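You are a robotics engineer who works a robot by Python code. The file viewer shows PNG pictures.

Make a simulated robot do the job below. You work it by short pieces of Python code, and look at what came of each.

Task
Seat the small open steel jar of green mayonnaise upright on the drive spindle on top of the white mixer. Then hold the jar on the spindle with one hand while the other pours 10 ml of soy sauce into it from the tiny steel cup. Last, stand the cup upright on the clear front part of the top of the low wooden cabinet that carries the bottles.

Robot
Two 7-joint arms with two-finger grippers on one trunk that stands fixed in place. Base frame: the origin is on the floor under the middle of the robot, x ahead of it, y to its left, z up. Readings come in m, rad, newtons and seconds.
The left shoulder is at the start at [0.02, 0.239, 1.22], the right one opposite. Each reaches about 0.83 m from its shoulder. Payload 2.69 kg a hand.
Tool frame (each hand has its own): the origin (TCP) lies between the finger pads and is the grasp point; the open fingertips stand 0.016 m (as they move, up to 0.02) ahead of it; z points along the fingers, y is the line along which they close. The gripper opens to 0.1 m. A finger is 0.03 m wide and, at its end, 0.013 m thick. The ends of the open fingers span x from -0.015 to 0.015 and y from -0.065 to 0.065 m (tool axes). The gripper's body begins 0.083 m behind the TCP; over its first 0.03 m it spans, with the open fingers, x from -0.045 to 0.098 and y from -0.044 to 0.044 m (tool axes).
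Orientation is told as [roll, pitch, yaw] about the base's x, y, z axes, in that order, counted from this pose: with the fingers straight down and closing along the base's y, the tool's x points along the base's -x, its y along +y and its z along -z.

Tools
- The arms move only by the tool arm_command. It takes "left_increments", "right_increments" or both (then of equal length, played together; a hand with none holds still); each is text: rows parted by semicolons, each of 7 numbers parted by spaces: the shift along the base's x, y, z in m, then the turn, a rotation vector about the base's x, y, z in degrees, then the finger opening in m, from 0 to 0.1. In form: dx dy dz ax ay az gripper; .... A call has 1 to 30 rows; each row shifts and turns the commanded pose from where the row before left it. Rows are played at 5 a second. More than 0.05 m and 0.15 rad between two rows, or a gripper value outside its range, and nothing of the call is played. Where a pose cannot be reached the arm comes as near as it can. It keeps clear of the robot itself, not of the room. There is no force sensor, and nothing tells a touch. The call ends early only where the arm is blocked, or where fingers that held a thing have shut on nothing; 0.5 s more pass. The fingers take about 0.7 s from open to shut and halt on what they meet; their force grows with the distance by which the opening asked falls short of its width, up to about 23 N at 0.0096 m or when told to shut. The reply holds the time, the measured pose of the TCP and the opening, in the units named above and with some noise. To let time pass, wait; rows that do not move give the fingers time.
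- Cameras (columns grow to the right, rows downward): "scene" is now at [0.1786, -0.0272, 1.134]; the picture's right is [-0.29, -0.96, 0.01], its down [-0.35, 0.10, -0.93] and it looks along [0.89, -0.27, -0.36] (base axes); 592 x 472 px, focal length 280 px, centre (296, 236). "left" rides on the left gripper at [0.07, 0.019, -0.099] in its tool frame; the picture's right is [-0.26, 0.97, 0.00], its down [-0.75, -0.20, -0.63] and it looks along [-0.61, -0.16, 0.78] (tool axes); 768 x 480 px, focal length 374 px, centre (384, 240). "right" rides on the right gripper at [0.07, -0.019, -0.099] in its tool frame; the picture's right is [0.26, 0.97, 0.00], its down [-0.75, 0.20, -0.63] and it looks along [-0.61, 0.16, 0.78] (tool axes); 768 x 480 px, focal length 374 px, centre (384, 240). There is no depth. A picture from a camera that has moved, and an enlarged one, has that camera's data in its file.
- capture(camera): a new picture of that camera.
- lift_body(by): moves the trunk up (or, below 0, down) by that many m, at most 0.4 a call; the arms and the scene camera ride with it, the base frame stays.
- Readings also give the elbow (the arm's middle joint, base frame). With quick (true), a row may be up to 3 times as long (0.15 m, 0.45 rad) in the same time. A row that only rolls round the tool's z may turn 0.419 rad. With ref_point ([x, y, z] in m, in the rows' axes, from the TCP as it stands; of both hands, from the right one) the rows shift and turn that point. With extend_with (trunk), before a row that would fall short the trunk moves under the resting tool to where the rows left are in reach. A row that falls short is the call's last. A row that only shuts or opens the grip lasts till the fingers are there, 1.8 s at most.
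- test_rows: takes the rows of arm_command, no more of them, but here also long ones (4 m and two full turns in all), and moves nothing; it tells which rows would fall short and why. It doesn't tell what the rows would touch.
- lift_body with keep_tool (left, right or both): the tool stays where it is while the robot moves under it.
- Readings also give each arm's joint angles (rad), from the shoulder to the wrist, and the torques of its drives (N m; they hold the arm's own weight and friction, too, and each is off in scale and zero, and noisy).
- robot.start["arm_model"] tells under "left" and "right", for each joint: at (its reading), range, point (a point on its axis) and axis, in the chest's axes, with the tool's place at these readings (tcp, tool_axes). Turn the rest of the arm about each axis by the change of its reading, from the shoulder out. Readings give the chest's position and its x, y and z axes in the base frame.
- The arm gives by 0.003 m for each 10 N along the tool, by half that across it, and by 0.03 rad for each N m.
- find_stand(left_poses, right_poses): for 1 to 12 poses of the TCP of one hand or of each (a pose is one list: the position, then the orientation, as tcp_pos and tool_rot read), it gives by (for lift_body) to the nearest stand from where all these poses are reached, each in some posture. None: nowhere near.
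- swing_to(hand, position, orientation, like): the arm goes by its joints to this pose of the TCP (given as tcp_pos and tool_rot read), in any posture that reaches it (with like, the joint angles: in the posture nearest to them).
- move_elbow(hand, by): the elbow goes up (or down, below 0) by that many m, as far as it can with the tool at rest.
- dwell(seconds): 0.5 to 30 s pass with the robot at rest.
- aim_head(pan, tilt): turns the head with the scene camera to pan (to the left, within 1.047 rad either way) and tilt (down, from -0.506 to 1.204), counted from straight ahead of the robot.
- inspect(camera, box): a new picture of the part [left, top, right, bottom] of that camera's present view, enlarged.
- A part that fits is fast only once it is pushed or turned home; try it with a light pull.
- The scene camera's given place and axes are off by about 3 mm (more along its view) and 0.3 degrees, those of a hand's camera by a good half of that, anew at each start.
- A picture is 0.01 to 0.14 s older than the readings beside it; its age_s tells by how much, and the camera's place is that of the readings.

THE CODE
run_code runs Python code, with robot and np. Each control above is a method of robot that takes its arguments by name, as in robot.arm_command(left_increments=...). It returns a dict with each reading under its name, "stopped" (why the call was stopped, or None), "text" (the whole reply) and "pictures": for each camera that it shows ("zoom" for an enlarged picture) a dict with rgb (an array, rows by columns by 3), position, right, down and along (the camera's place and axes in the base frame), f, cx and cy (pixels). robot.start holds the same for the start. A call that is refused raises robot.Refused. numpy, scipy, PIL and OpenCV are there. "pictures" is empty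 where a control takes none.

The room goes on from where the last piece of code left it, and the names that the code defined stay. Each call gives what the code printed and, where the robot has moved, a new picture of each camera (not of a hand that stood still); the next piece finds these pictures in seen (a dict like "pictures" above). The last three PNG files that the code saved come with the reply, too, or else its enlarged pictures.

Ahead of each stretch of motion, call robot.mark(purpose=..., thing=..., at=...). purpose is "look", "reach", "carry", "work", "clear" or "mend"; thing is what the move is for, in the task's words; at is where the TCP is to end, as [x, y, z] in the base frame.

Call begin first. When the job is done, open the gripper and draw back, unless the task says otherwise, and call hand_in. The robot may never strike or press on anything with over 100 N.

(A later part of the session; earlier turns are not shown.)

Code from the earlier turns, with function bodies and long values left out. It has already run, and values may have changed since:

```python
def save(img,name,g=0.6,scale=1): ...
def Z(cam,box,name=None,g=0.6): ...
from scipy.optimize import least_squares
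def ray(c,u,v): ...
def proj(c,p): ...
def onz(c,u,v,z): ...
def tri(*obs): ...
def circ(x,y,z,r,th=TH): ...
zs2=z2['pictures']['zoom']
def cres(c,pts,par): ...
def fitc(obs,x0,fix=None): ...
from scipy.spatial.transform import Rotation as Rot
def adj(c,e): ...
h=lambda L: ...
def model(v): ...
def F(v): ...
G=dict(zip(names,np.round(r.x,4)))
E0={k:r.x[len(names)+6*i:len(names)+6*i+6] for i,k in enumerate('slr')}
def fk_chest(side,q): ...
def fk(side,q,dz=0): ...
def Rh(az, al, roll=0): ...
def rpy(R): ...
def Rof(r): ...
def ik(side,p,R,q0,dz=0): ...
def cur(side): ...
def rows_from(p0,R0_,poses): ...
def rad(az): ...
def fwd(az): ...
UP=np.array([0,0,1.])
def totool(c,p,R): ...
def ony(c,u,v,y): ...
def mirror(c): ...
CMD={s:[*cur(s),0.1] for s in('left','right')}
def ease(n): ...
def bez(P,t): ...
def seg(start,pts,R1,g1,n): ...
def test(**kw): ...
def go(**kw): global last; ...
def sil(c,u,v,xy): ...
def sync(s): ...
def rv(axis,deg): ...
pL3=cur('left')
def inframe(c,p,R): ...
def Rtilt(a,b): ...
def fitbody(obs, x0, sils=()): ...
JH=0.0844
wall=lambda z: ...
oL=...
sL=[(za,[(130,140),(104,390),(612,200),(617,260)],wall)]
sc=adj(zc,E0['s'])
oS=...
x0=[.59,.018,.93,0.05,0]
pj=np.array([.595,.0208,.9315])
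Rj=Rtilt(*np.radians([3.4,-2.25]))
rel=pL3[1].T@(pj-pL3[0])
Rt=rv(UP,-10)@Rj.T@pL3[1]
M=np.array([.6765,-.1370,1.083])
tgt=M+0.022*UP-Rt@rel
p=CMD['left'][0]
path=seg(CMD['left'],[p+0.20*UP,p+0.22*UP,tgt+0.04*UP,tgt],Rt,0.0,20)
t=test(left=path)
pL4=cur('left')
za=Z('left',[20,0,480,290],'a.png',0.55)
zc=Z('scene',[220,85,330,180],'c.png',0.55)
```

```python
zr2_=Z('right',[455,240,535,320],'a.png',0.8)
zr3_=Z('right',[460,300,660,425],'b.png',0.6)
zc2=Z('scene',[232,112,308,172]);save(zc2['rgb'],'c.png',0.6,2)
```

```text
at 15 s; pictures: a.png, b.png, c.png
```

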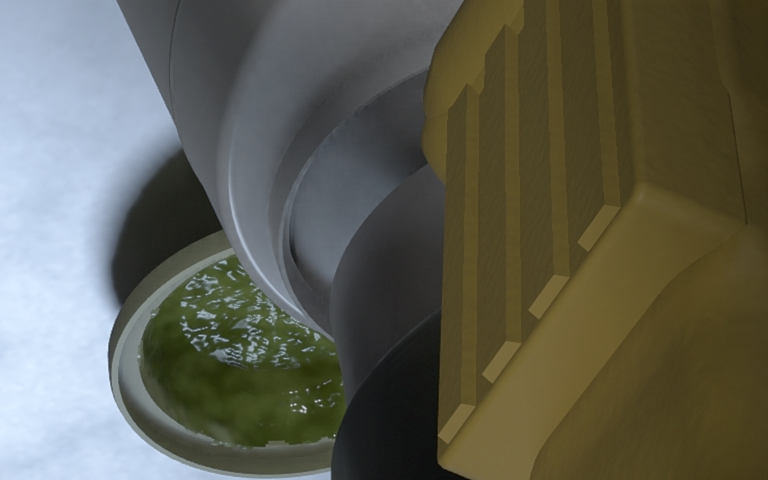

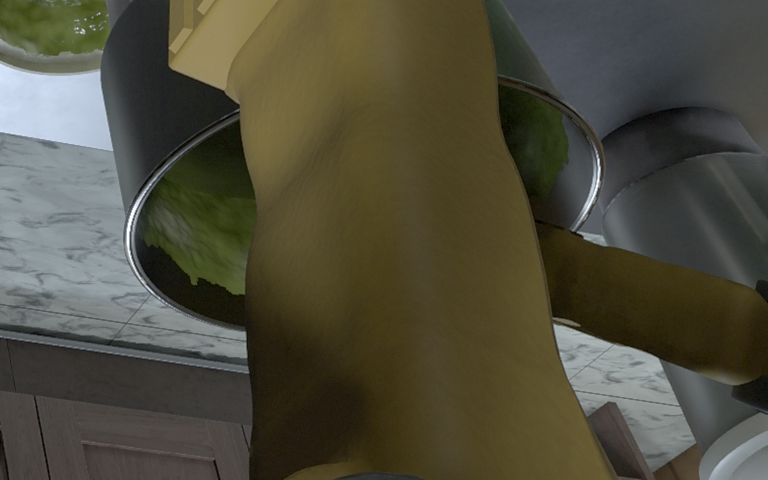

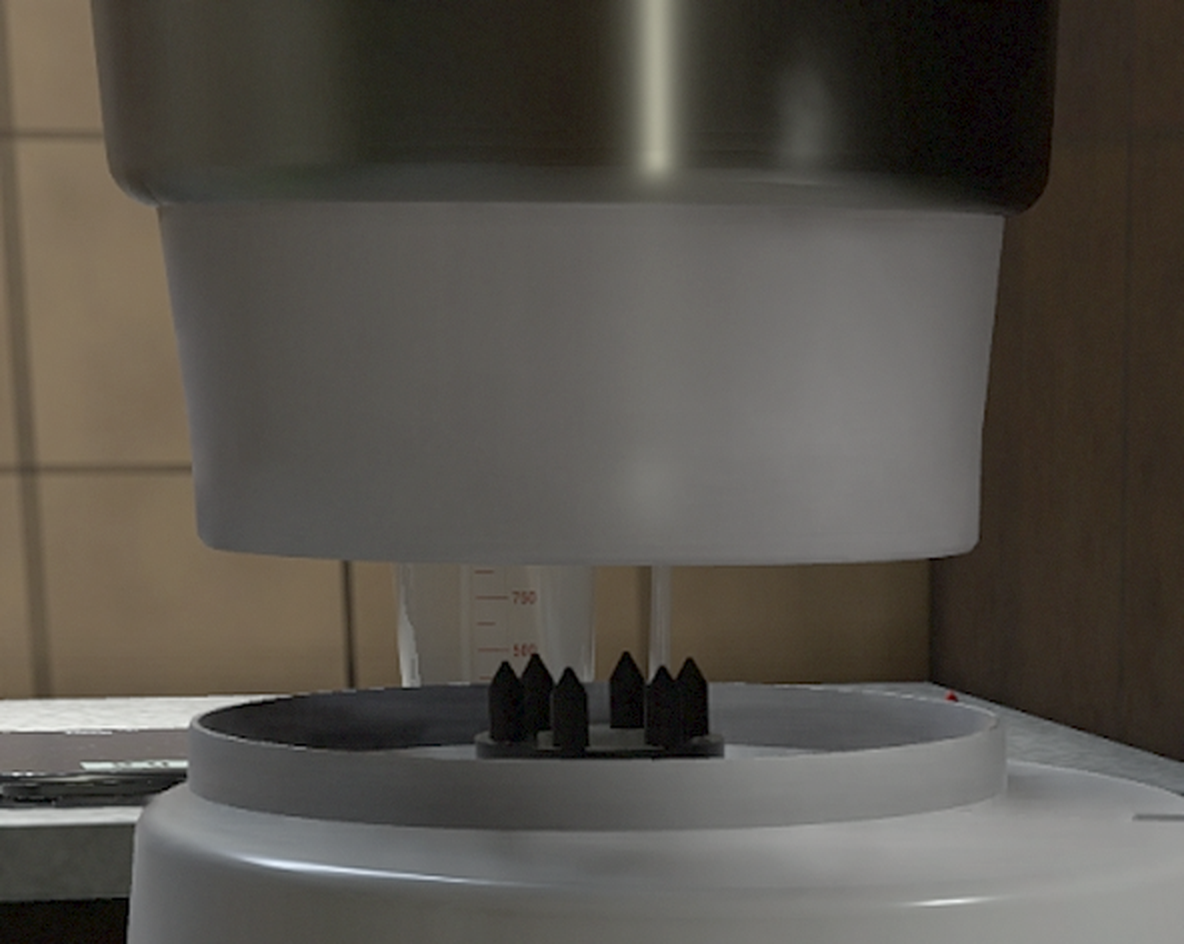

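```python
s2=adj(zc2,E0['s']);s1=adj(zc,E0['s']);ra=adj(zr2_,E0['r']);rb=adj(zr3_,E0['r'])
ring=fitc([(s2,h([(189,724),(1005,722),(600,760),(400,755),(800,754),(400,687),(800,686),(280,744),(920,742)])),(ra,[(423,68),(370,100),(320,147),(291,195),(281,245),(290,290),(320,326)])],[*M,.0448]);print(ring)
foot=fitc([(s2,h([(199,540),(979,545),(600,566),(400,562),(800,564),(280,556),(920,559)])),(ra,[(428,165),(390,192),(355,235),(335,275),(329,310)])],[*(M+.022*UP),.0423]);print(foot)
oL=[(za,[(99,404),(639,403),(380,382),(200,387),(520,387),(300,423),(430,423),(150,418)],JH,.0535),(za,[(310,64),(220,75),(420,77),(520,105)],.0342,.0484)]
sL=[(za,[(133,140),(613,200),(618,260)],wall)]
oS=[(s2,h([(199,540),(979,545),(600,566),(400,562),(800,564),(280,556),(920,559)]),0,foot[0][3]),(s1,[(93,20),(432,28),(150,3),(380,8)],JH,.0535)]
sS=[(s1,[(101,40),(116,180),(426,45),(418,180)],wall)]
oR=[(ra,[(428,165),(390,192),(355,235),(335,275),(329,310)],0,foot[0][3]),(rb,[(123,240),(150,175),(238,110),(160,300),(240,329),(500,76),(570,106),(606,170),(585,224)],JH,.0535)]
x0=[*(M+.022*UP),0,0]
fitbody(oL,x0,sL);fitbody(oS,x0,sS);fitbody(oR,x0);pj,Rj=fitbody(oR+oS,x0,sS)
print('predicted',pL4[0]+pL4[1]@rel)
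```

```text
(array([ 0.6766, -0.1375,  1.0833,  0.045 ]), array([ 0.1,  0.2, -0.1, -0.1, -0.1, -0.4, -0.2, -0.2, -0.2,  0. , -0.1, -0.1, -0. ,  0. ,  0.3, -0.3]))
(array([ 0.6739, -0.1364,  1.1021,  0.0422]), array([ 0. ,  0.2, -0.1, -0.1,  0.1, -0.1,  0.3, -0.2,  0.1, -0.2, -0.1,  0.1]))
[ 0.6779 -0.139   1.1047] [-0.2139  0.059 ] [-0.7  0.2  0.1 -0.1 -0.2  0.   0.   0.5  0.3 -0.1 -0.3  0.1  0.3 -0.1 -0.1]
[ 0.6683 -0.1353  1.1028] [ 0.0651 -0.245 ] [-0.1  0.   0.1  0.1  0.2  0.2  0.4 -0.1 -0.1  0.2  0.4 -0.4 -0.3 -0.5 -0.4]
[ 0.6711 -0.1381  1.1053] [0.77  0.787] [-0.1  0.1 -0.2  0.   0.3 -0.  -0.2  0.2 -0.  -0.3  0.1 -0.2  0.   0.2]
[ 0.6739 -0.1362  1.1026] [0.3992 0.4526] [ 0.2  0.4  0.   0.1  0.3  0.7  0.1 -0.   0.8  0.5 -0.5 -0.4  1.1  1.6  0.3  0.5  0.8  0.8  0.8  0.9  0.9  0.4  0.2  0.8  1.2  0.2  0.1  0.2  0.4]
predicted [ 0.6754 -0.1378  1.1063]
at 15 s; pictures: none, as the robot has not moved
```

```python
sync('left');p,R,_=CMD['left']
d=np.array([.0027,-.0012,-.016])
robot.mark(purpose='carry',thing='small open steel jar of green mayonnaise',at=(p+d-0.01*UP).tolist())
r5=go(left=seg(CMD['left'],[p+d],R,0.0,4))
zr2_=Z('right',[455,240,535,320],'a.png',0.8)
za=Z('left',[20,0,480,290],'b.png',0.55)
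zc2=Z('scene',[232,112,308,172]);save(zc2['rgb'],'c.png',0.6,2)
```

```text
time_s: 15.9
left_tcp_pos: [0.6903, -0.0891, 1.1662]
left_tool_rot: [-0.23, -0.775, -0.222]
left_opening: 0.0041
left_joint angles: [2.023, -0.11, 0.955, 0.866, -1.079, -0.642, 0.606]
left_joint torques: [17.9, 3.02, 4.79, -6.08, -0.18, 1.08, 0.02]
left_elbow: [0.3129, 0.1768, 1.3414]
right_tcp_pos: [0.5017, -0.3434, 1.2839]
right_tool_rot: [0.002, 0.003, 0.0]
right_opening: 0.1002
right_joint angles: [2.704, 0.147, -0.129, 1.204, -0.073, -1.47, -0.175]
right_joint torques: [12.7, -2.43, 1.82, -7.03, 0.07, 0.23, 0.01]
right_elbow: [0.1808, -0.2901, 1.4946]
left joints allow a turn about the tool's z of: [3.491, -2.618]
trunk travel left (down, up): [-0.446, 0.244]
chest position: [0.0212, 0.0003, 1.2175]
chest axes: [[0.9998, 0.0, -0.0178], [0.0, 1.0, 0.0001], [0.0178, -0.0001, 0.9998]]
head pan, tilt: [-0.295, 0.353]
left err mm [-0.2  0.7 -0.6] deg [-0.0798  0.0181  0.0344]
stopped None
at 16 s; pictures: scene, left, a.png, b.png, c.png
```

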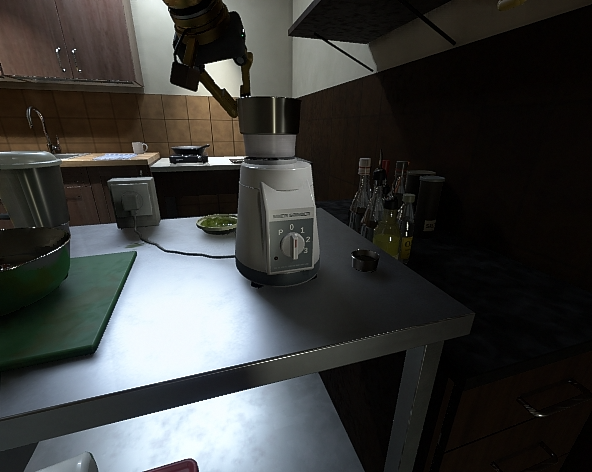

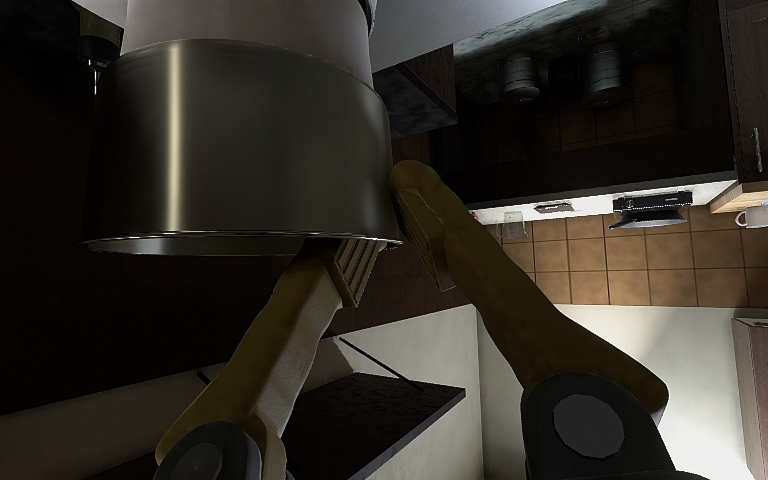

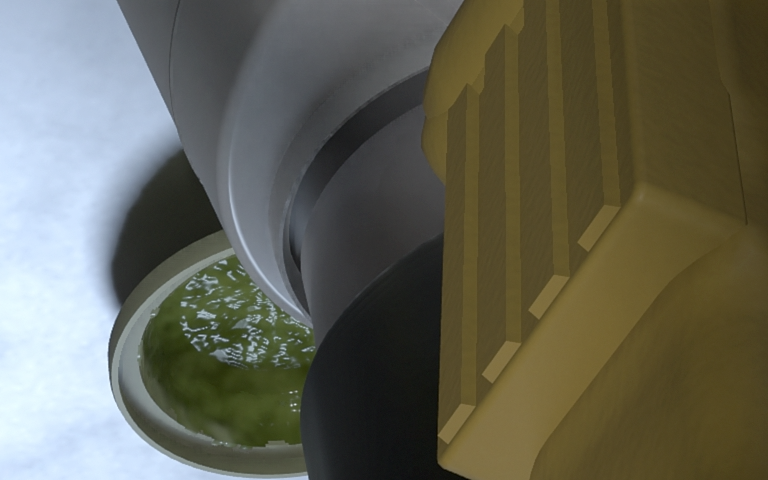

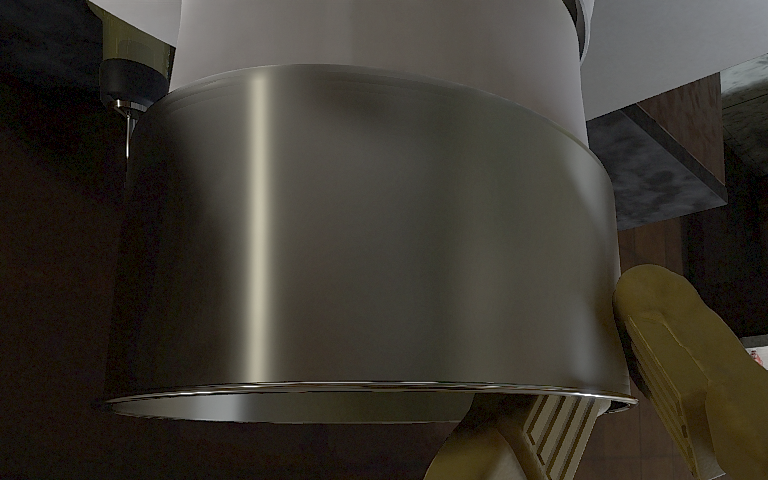

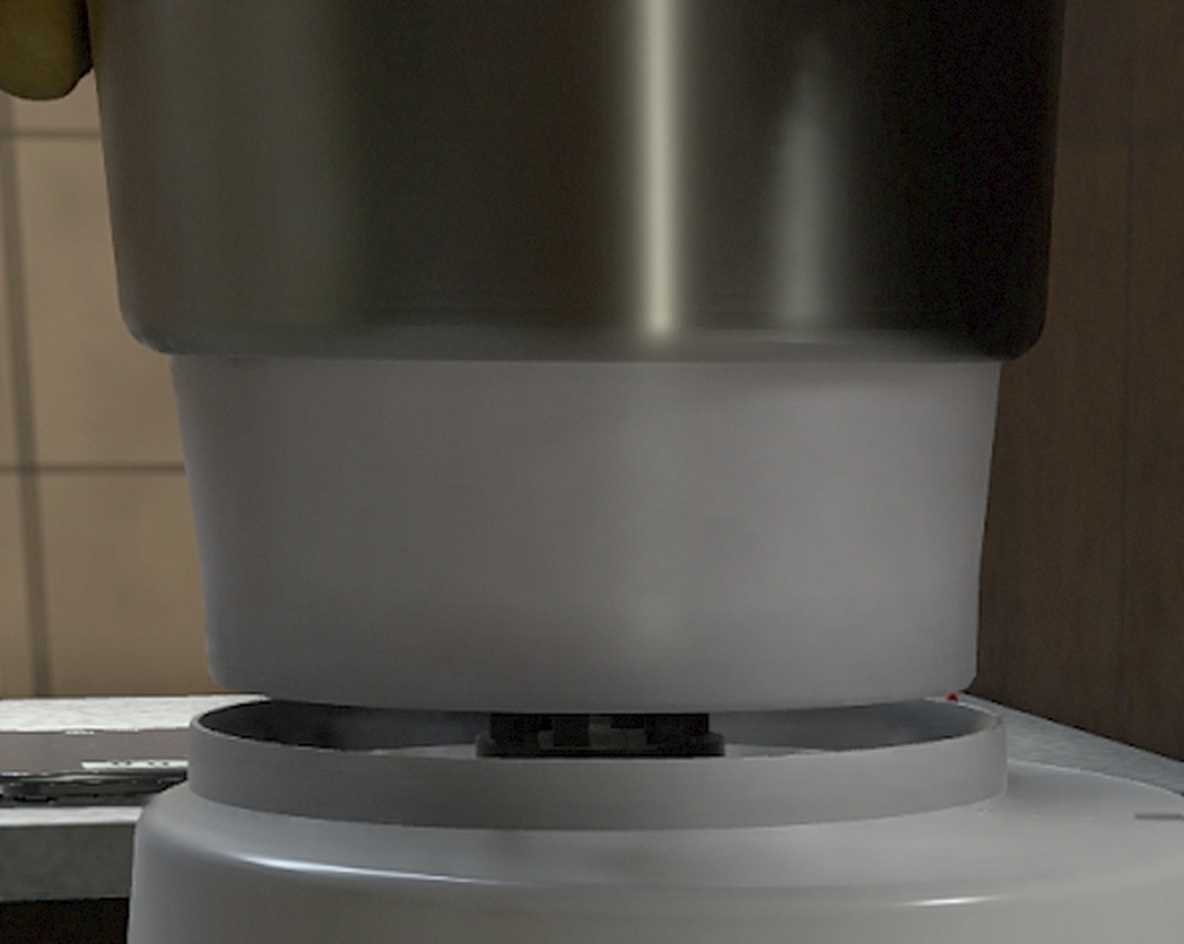

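```python
s2=adj(zc2,E0['s']);ra=adj(zr2_,E0['r'])
foot=fitc([(s2,h([(210,679),(975,683),(600,713),(400,707),(800,708),(280,697),(920,699)])),(ra,[(420,103),(380,127),(340,167),(312,212),(300,255)])],[*(M+.004*UP),.0423]);print(foot)
sync('left');p,R,_=CMD['left']
d=np.r_[np.clip(ring[0][:2]-foot[0][:2],-.0015,.0015),-.0135];print(d)
robot.mark(purpose='work',thing='small open steel jar of green mayonnaise on the drive spindle',at=(p+d).tolist())
r6=go(left=seg(CMD['left'],[p+d],R,0.0,5))
zr2_=Z('right',[455,240,535,320],'a.png',0.8)
za=Z('left',[20,0,480,290],'b.png',0.55)
zc2=Z('scene',[232,112,308,172]);save(zc2['rgb'],'c.png',0.6,2)
```

```text
(array([ 0.6769, -0.1372,  1.0876,  0.0424]), array([-0. ,  0. ,  0. , -0.1,  0. , -0.1,  0.3, -0.1,  0.2, -0.2, -0.2,  0.2]))
[-0.0003 -0.0003 -0.0135]
time_s: 17.2
left_tcp_pos: [0.6899, -0.0902, 1.156]
left_tool_rot: [-0.234, -0.78, -0.221]
left_opening: 0.0041
left_joint angles: [2.002, -0.096, 0.969, 0.894, -1.143, -0.623, 0.649]
left_joint torques: [14.39, 3.15, 3.85, -4.42, 0.22, 0.18, -0.07]
left_elbow: [0.3168, 0.1805, 1.3377]
right_tcp_pos: [0.5011, -0.3434, 1.284]
right_tool_rot: [0.002, 0.001, 0.0]
right_opening: 0.1002
right_joint angles: [2.704, 0.147, -0.129, 1.206, -0.073, -1.468, -0.175]
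right_joint torques: [12.32, -2.13, 1.57, -7.3, 0.06, 0.11, -0.02]
right_elbow: [0.1808, -0.2901, 1.4946]
left joints allow a turn about the tool's z of: [3.491, -2.618]
trunk travel left (down, up): [-0.446, 0.244]
chest position: [0.0207, 0.0003, 1.2181]
chest axes: [[0.9999, 0.0, -0.0173], [0.0, 1.0, 0.0001], [0.0173, -0.0001, 0.9999]]
head pan, tilt: [-0.295, 0.353]
left err mm [-0.1 -0.8  3.3] deg [-0.2223 -0.2436 -0.1035]
stopped None
at 17 s; pictures: scene, left, a.png, b.png, c.png
```

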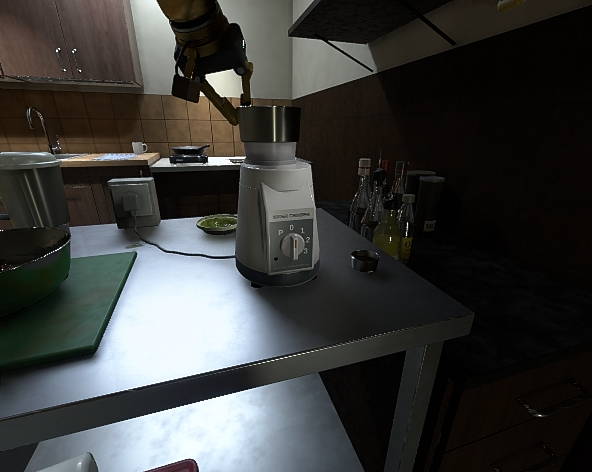

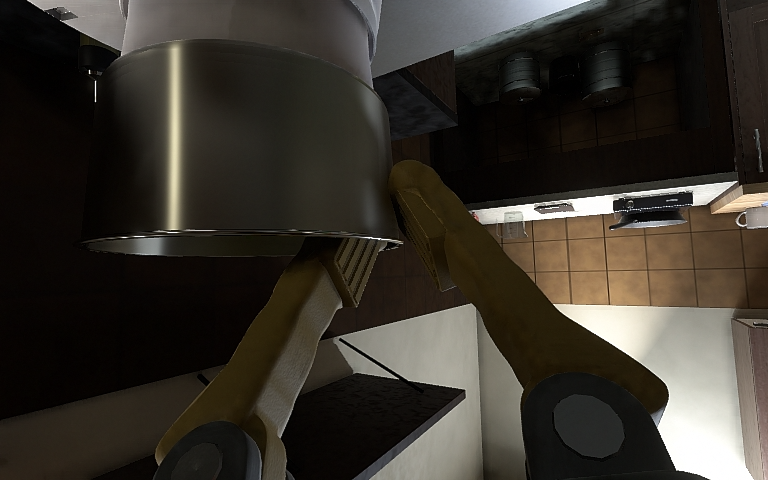

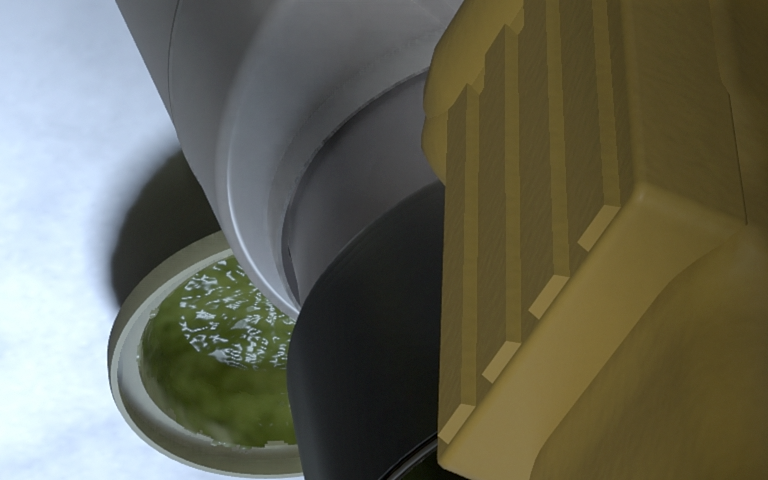

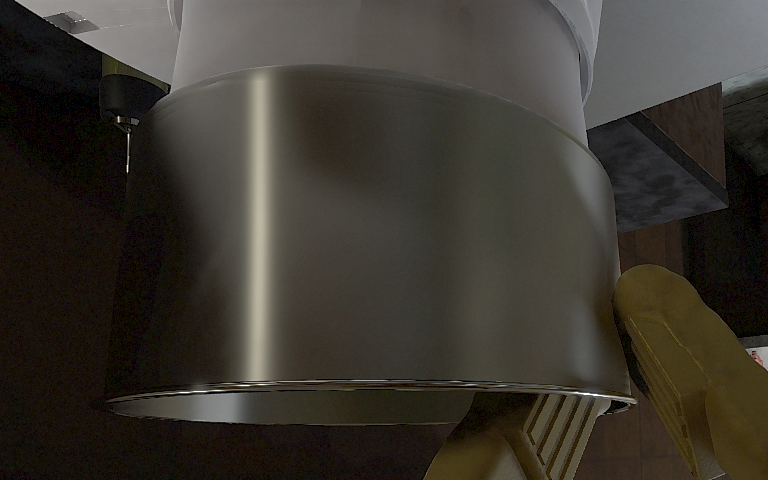

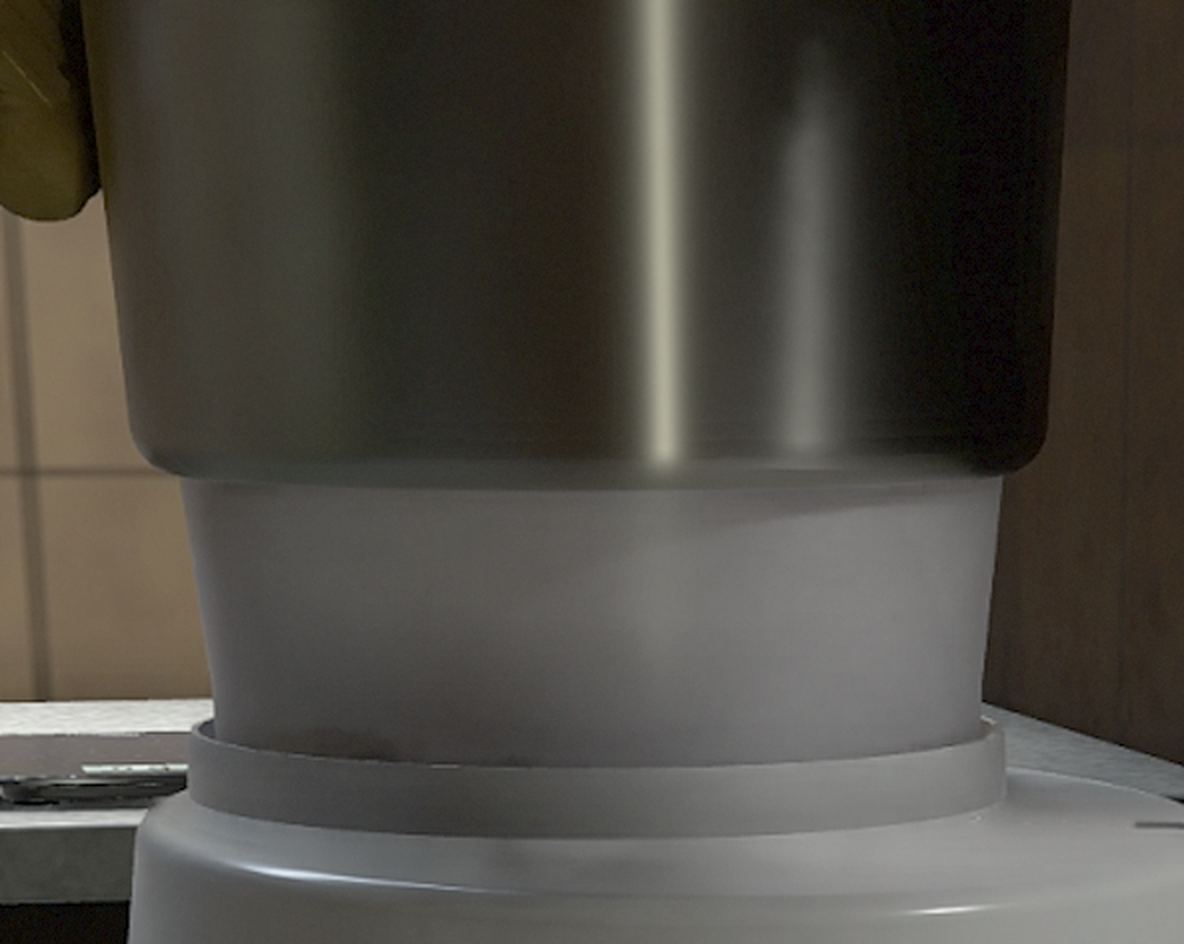

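```python
zprev=zc2
p,R,_=CMD['left']
robot.mark(purpose='work',thing='small open steel jar of green mayonnaise on the drive spindle',at=(p-0.003*UP).tolist())
r7=go(left=seg(CMD['left'],[p-0.003*UP],R,0.0,2))
za=Z('left',[20,0,480,290],'b.png',0.55)
zc2=Z('scene',[232,112,308,172]);save(zc2['rgb'],'c.png',0.6,2)
```

```text
time_s: 17.6
left_tcp_pos: [0.6898, -0.09, 1.156]
left_tool_rot: [-0.235, -0.783, -0.219]
left_opening: 0.0041
left_joint angles: [2.002, -0.096, 0.969, 0.894, -1.143, -0.62, 0.651]
left_joint torques: [12.82, 0.97, 2.76, -2.94, 0.36, -0.1, -0.01]
left_elbow: [0.3168, 0.1805, 1.3377]
right_tcp_pos: [0.4998, -0.3433, 1.2848]
right_tool_rot: [0.002, 0.001, 0.0]
right_opening: 0.1002
right_joint angles: [2.704, 0.147, -0.129, 1.206, -0.073, -1.468, -0.175]
right_joint torques: [12.34, -2.62, 1.69, -7.0, 0.07, 0.27, 0.0]
right_elbow: [0.1808, -0.2901, 1.4946]
left joints allow a turn about the tool's z of: [3.491, -2.618]
trunk travel left (down, up): [-0.446, 0.244]
chest position: [0.0204, -0.0001, 1.218]
chest axes: [[0.9999, 0.0, -0.0168], [0.0, 1.0, -0.0001], [0.0168, 0.0001, 0.9999]]
head pan, tilt: [-0.295, 0.353]
left err mm [-0.2 -0.6  6.3] deg [-0.2992 -0.4027 -0.0294]
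stopped None
at 18 s; pictures: scene, b.png, c.png
```

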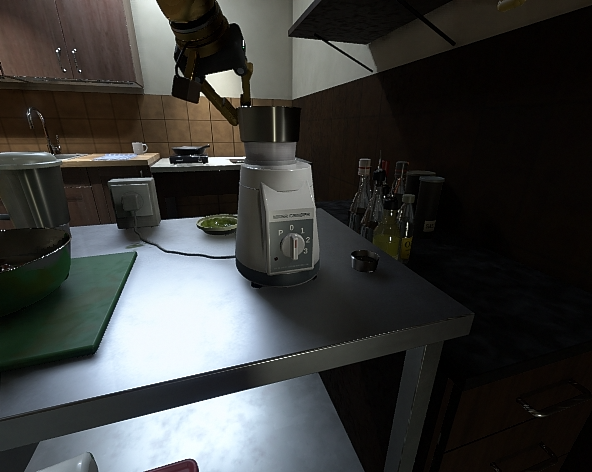

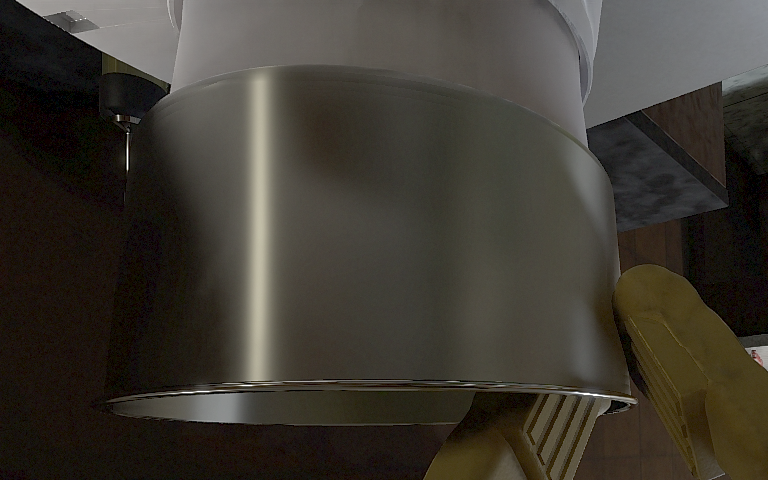

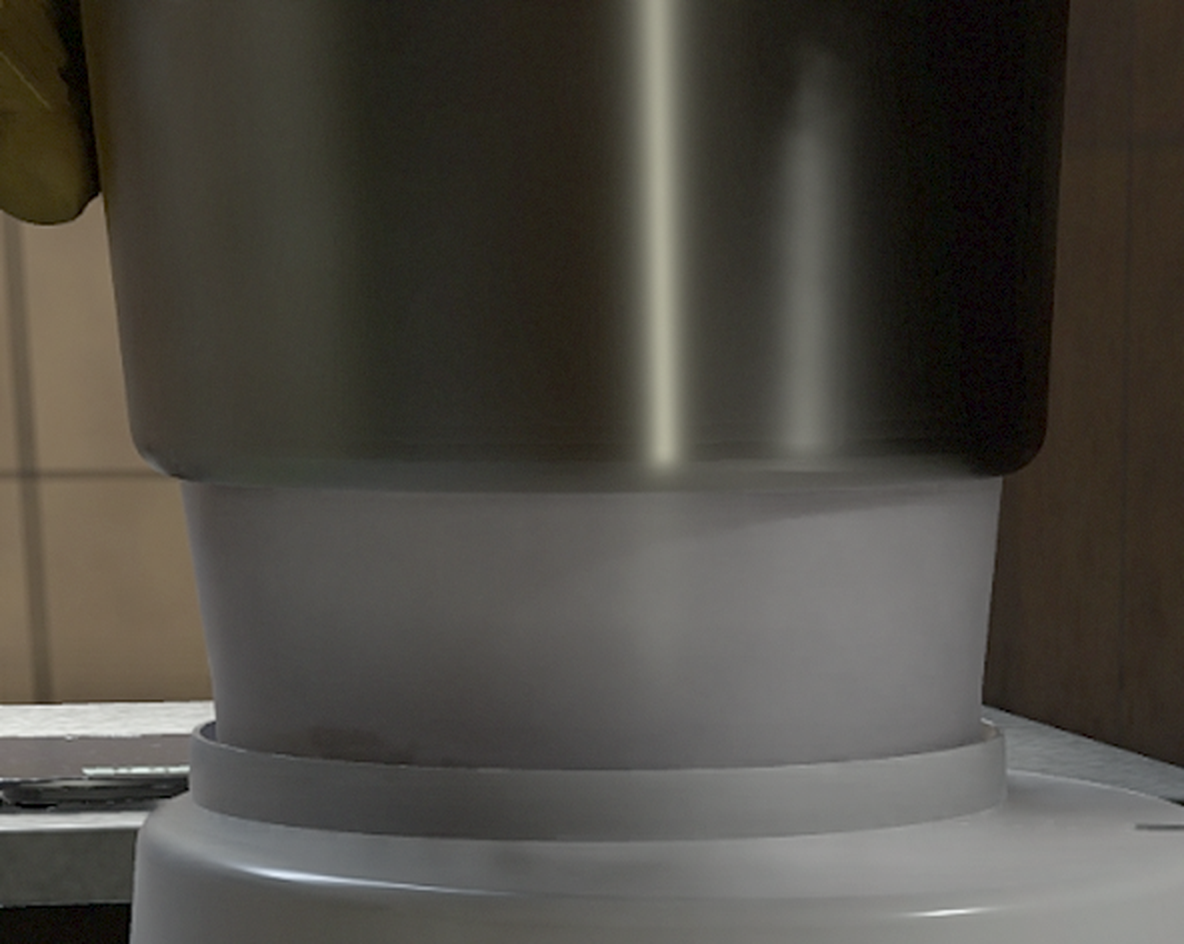

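```python
p,R,_=CMD['left'];pPress=p.copy()
robot.mark(purpose='work',thing='small open steel jar of green mayonnaise on the drive spindle',at=(p+0.0105*UP).tolist())
r8=go(left=seg(CMD['left'],[p+0.0105*UP],R,0.0,3))
za=Z('left',[20,0,480,290],'b.png',0.55)
zc2=Z('scene',[232,112,308,172]);save(zc2['rgb'],'c.png',0.6,2)
```

```text
time_s: 18.7
left_tcp_pos: [0.6897, -0.0912, 1.1592]
left_tool_rot: [-0.229, -0.775, -0.225]
left_opening: 0.0041
left_joint angles: [2.004, -0.103, 0.974, 0.878, -1.131, -0.641, 0.634]
left_joint torques: [18.25, 2.76, 5.33, -5.96, -0.02, 1.09, -0.03]
left_elbow: [0.3151, 0.1792, 1.3392]
right_tcp_pos: [0.501, -0.3428, 1.2848]
right_tool_rot: [0.002, 0.003, 0.0]
right_opening: 0.1002
right_joint angles: [2.704, 0.147, -0.129, 1.204, -0.073, -1.468, -0.175]
right_joint torques: [12.93, -2.32, 1.64, -6.85, 0.07, 0.28, 0.0]
right_elbow: [0.1808, -0.2901, 1.4946]
left joints allow a turn about the tool's z of: [3.491, -2.618]
trunk travel left (down, up): [-0.446, 0.244]
chest position: [0.0216, 0.001, 1.219]
chest axes: [[0.9998, 0.0, -0.0176], [0.0, 1.0, 0.0001], [0.0176, -0.0001, 0.9998]]
head pan, tilt: [-0.295, 0.353]
left err mm [-0.3 -1.8 -1. ] deg [ 0.0399 -0.0091 -0.1318]
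stopped None
at 19 s; pictures: scene, b.png, c.png
```

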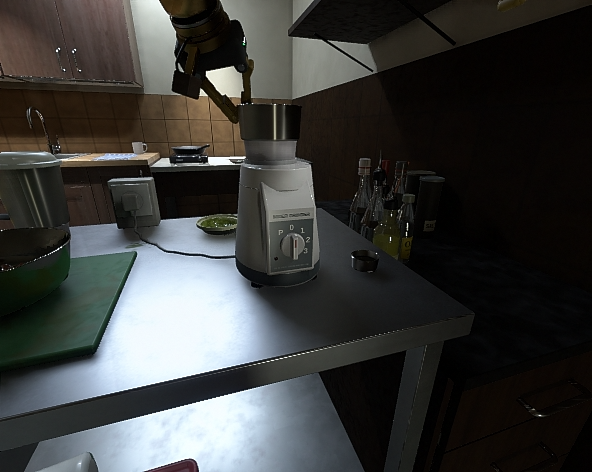

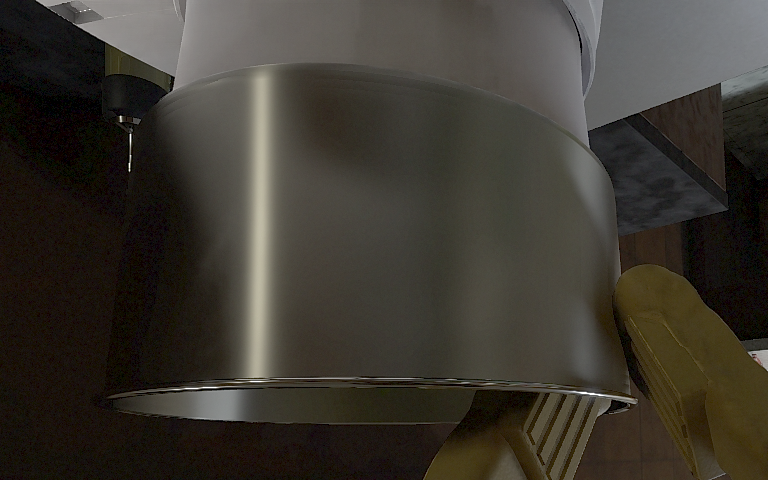

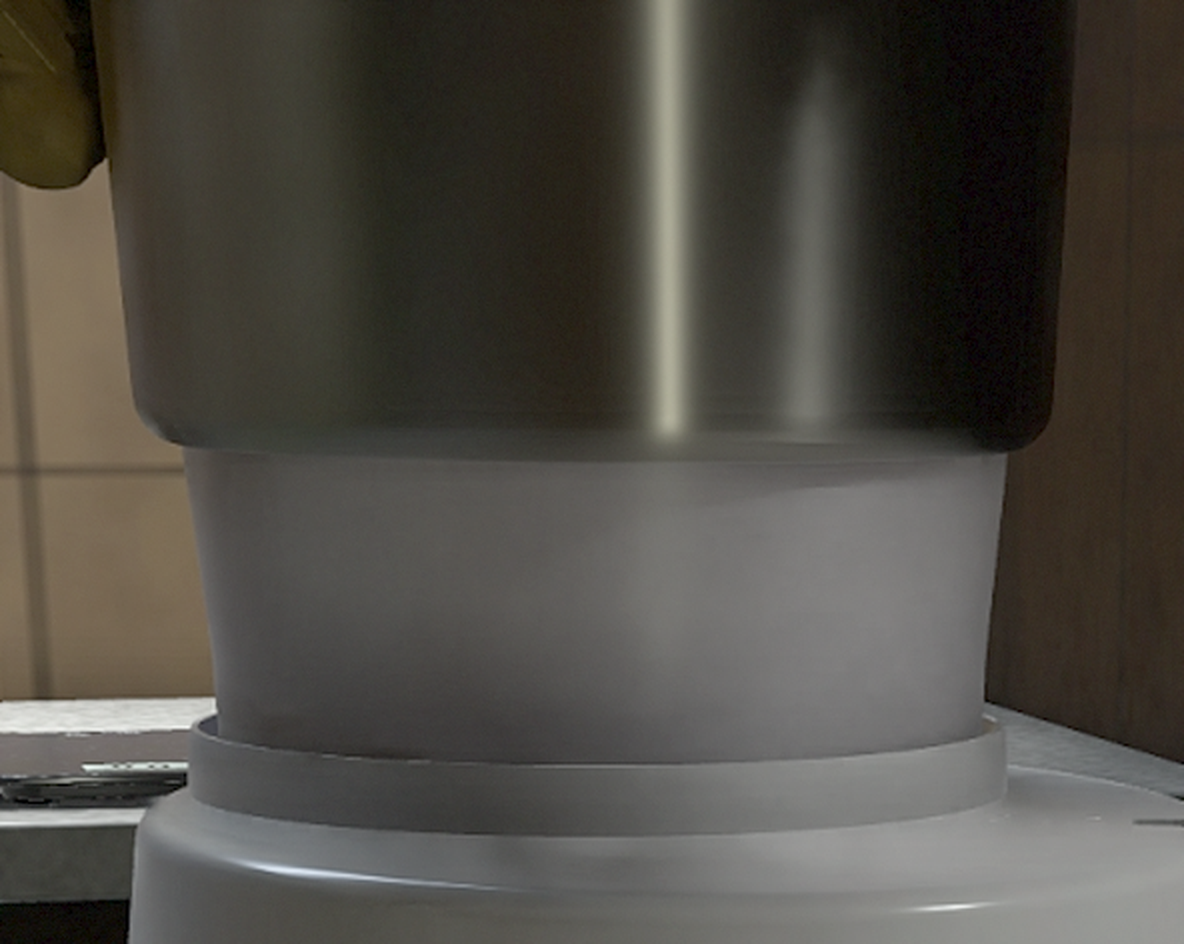

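```python
print('socket floor',fitc([(adj(zs2,E0['s']),h([(400,299),(690,299)]))],[*ring[0][:2],1.076,.0443],{0:G['mx'],1:G['my'],3:.0443}))
tg=pPress+[0,0.0006,-0.006]
robot.mark(purpose='work',thing='small open steel jar of green mayonnaise on the drive spindle',at=[.69,-.09,1.156])
r9=go(left=seg(CMD['left'],[tg],R,0.0,5))
za=Z('left',[20,0,480,290],'b.png',0.55)
zc2=Z('scene',[232,112,308,172]);save(zc2['rgb'],'c.png',0.6,2)
```

```text
socket floor (array([ 0.6757, -0.1374,  1.0761,  0.0443]), array([-0., -0.]))
time_s: 19.8
left_tcp_pos: [0.6907, -0.0879, 1.1555]
left_tool_rot: [-0.241, -0.791, -0.214]
left_opening: 0.0041
left_joint angles: [2.005, -0.096, 0.953, 0.901, -1.14, -0.6, 0.66]
left_joint torques: [8.17, -0.01, 1.06, 0.78, 0.78, -1.01, -0.05]
left_elbow: [0.3171, 0.1862, 1.3376]
right_tcp_pos: [0.5, -0.3421, 1.2849]
right_tool_rot: [0.002, 0.001, 0.0]
right_opening: 0.1002
right_joint angles: [2.704, 0.147, -0.129, 1.206, -0.073, -1.468, -0.173]
right_joint torques: [12.14, -2.31, 1.84, -7.28, 0.07, 0.23, -0.01]
right_elbow: [0.1808, -0.2901, 1.4946]
left joints allow a turn about the tool's z of: [3.491, -2.618]
trunk travel left (down, up): [-0.446, 0.244]
chest position: [0.0198, -0.0003, 1.2189]
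chest axes: [[0.9999, 0.0, -0.0163], [0.0, 1.0, -0.0002], [0.0163, 0.0002, 0.9999]]
head pan, tilt: [-0.295, 0.353]
left err mm [ 0.7  0.9 11.8] deg [-0.6344 -0.7984  0.0138]
stopped None
at 20 s; pictures: scene, left, b.png, c.png
```

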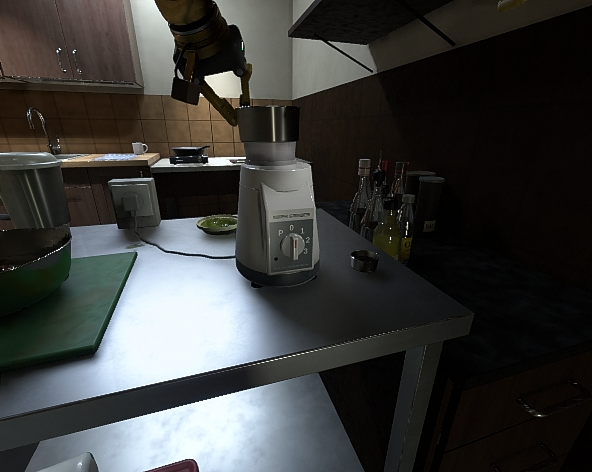

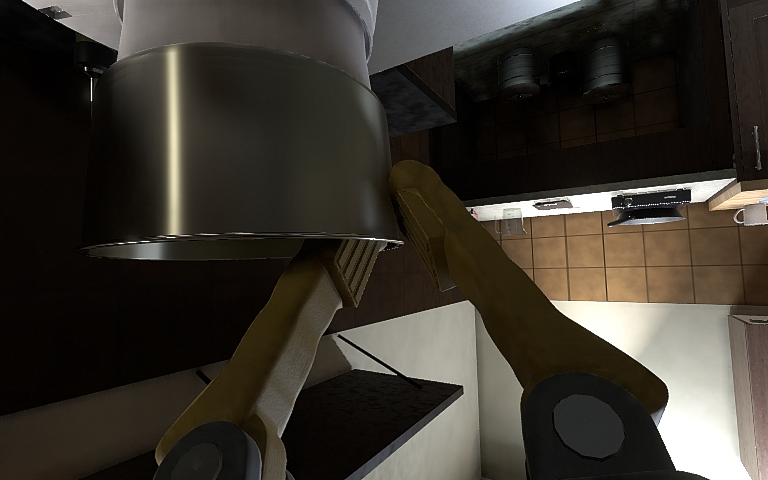

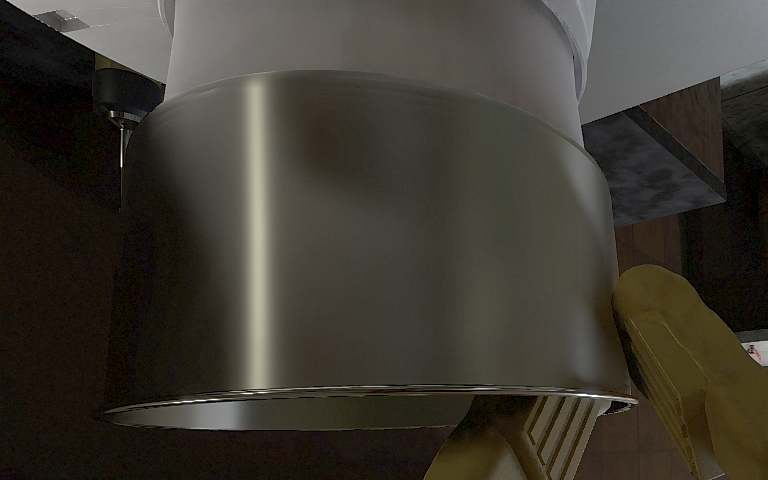

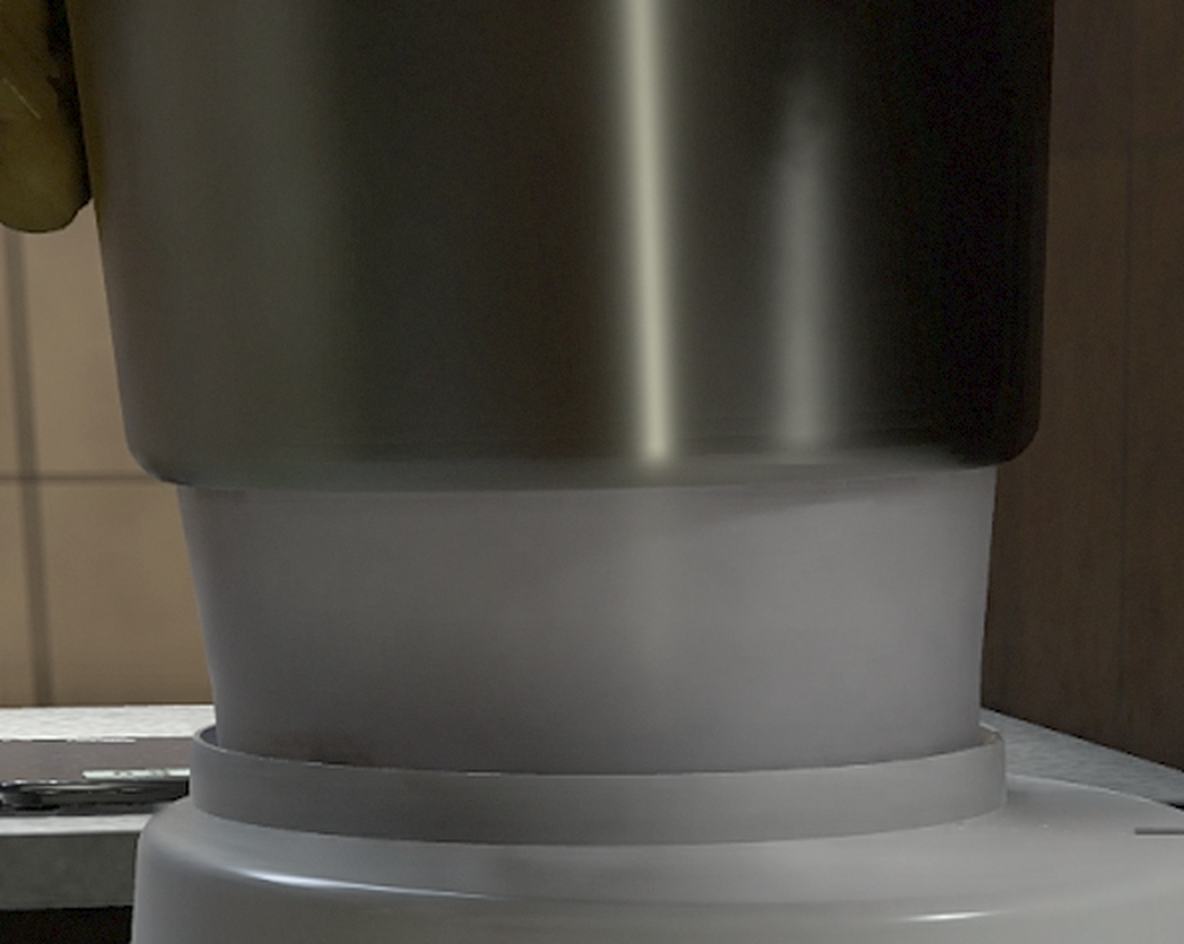

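```python
ALr,AZr=22,30
C=np.array([.6057,-.3007,.8825])
gR=C-0.004*fwd(AZr)+0.027*UP
pre=gR+0.045*UP-0.012*fwd(AZr)
sync('right')
pathR=seg(CMD['right'],[pre+0.12*UP-0.04*fwd(AZr),pre],Rh(AZr,ALr),0.075,13)
hold=pPress+[0,0,0.0037]
pathL=seg(CMD['left'],[hold],CMD['left'][1],0.0,3);pathL+= [pathL[-1]]*10
t=test(left=pathL,right=pathR);print(t)
if t.startswith('every'):
    robot.mark(purpose='reach',thing='tiny steel cup of soy sauce',at=gR.tolist())
    r10=go(left=pathL,right=pathR)
    pR10=cur('right')
    c=r10['pictures']['right'];u,v=proj(c,C+0.015*UP)[0];print(u,v)
    zcup=Z('right',[int(u-100),int(max(0,v-62)),int(u+100),int(max(0,v-62)+125)]);save(zcup['rgb'],'a.png',0.5,1.5)
    zc2=Z('scene',[232,112,308,172]);save(zc2['rgb'],'c.png',0.6,1)
    zc3=Z('scene',[320,180,440,285]);save(zc3['rgb'],'b.png',0.5,1.5)
```

```text
every row is in reach
time_s: 23.7
left_tcp_pos: [0.6896, -0.09, 1.1565]
left_tool_rot: [-0.231, -0.778, -0.222]
left_opening: 0.0041
left_joint angles: [2.007, -0.101, 0.958, 0.89, -1.127, -0.621, 0.646]
left_joint torques: [14.7, 1.99, 3.79, -3.71, 0.2, 0.33, -0.01]
left_elbow: [0.3141, 0.1813, 1.3404]
right_tcp_pos: [0.5931, -0.3094, 0.9564]
right_tool_rot: [0.001, -0.385, 0.52]
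right_opening: 0.0767
right_joint angles: [2.142, 0.419, 0.164, 1.454, -0.185, -0.396, -0.682]
right_joint torques: [16.67, -1.83, 3.87, -4.94, 0.13, 0.65, -0.01]
right_elbow: [0.2852, -0.3668, 1.3535]
left joints allow a turn about the tool's z of: [3.491, -2.618]
right joints allow a turn about the tool's z of: [4.538, -2.793]
trunk travel left (down, up): [-0.446, 0.244]
chest position: [0.0204, -0.0011, 1.2183]
chest axes: [[0.9998, 0.0, -0.0173], [0.0, 1.0, 0.0], [0.0173, 0.0, 0.9998]]
head pan, tilt: [-0.295, 0.353]
left err mm [-0.4 -0.6  3.1] deg [-0.0777 -0.1587 -0.0402]
right err mm [ 1.2564 -0.7     1.9   ] deg [ 0.0754 -0.0246 -0.1847]
stopped None
Traceback (most recent call last):
  File "code28", line 15, in <module>
    c=r10['pictures']['right'];u,v=proj(c,C+0.015*UP)[0];print(u,v)
      ~~~~~~~~~~~~~~~^^^^^^^^^
KeyError: 'right'
at 24 s; pictures: scene, right
```

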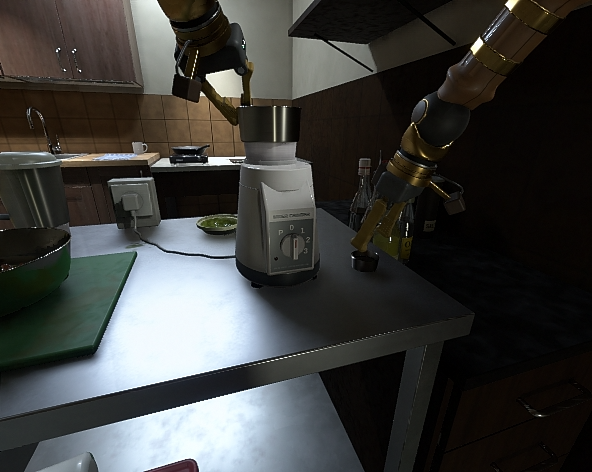

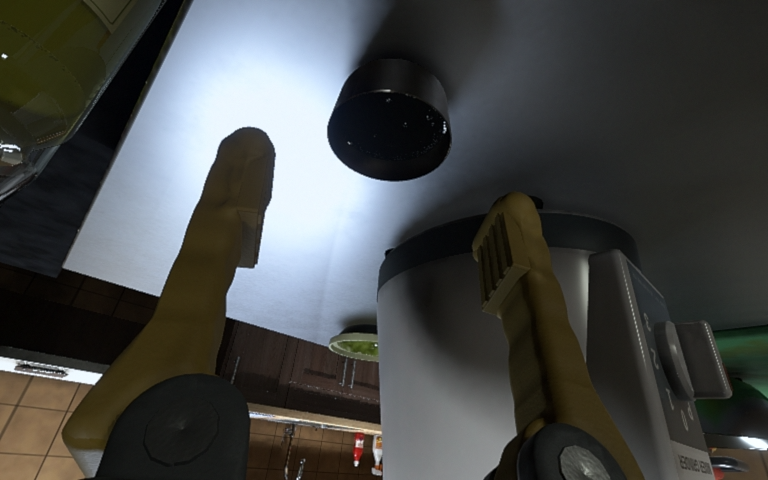

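```python
def ZA(cam,box,n=4):
    zs=[Z(cam,box) for i in range(n)];z=dict(zs[0])
    z['rgb']=np.mean([a['rgb'].astype(float) for a in zs],0)
    for k in('position','right','down','along'): z[k]=np.mean([a[k] for a in zs],0)
    return z
zcup=ZA('right',[285,52,497,185]);save(zcup['rgb']*2,'a.png',0.5,1.5)
zc2=Z('scene',[232,112,308,172]);save(zc2['rgb'],'c.png',0.6,1)
zc3=ZA('scene',[325,215,415,285]);save(zc3['rgb']*2,'b.png',0.5,2)
```

```text
at 24 s; pictures: a.png, c.png, b.png
```

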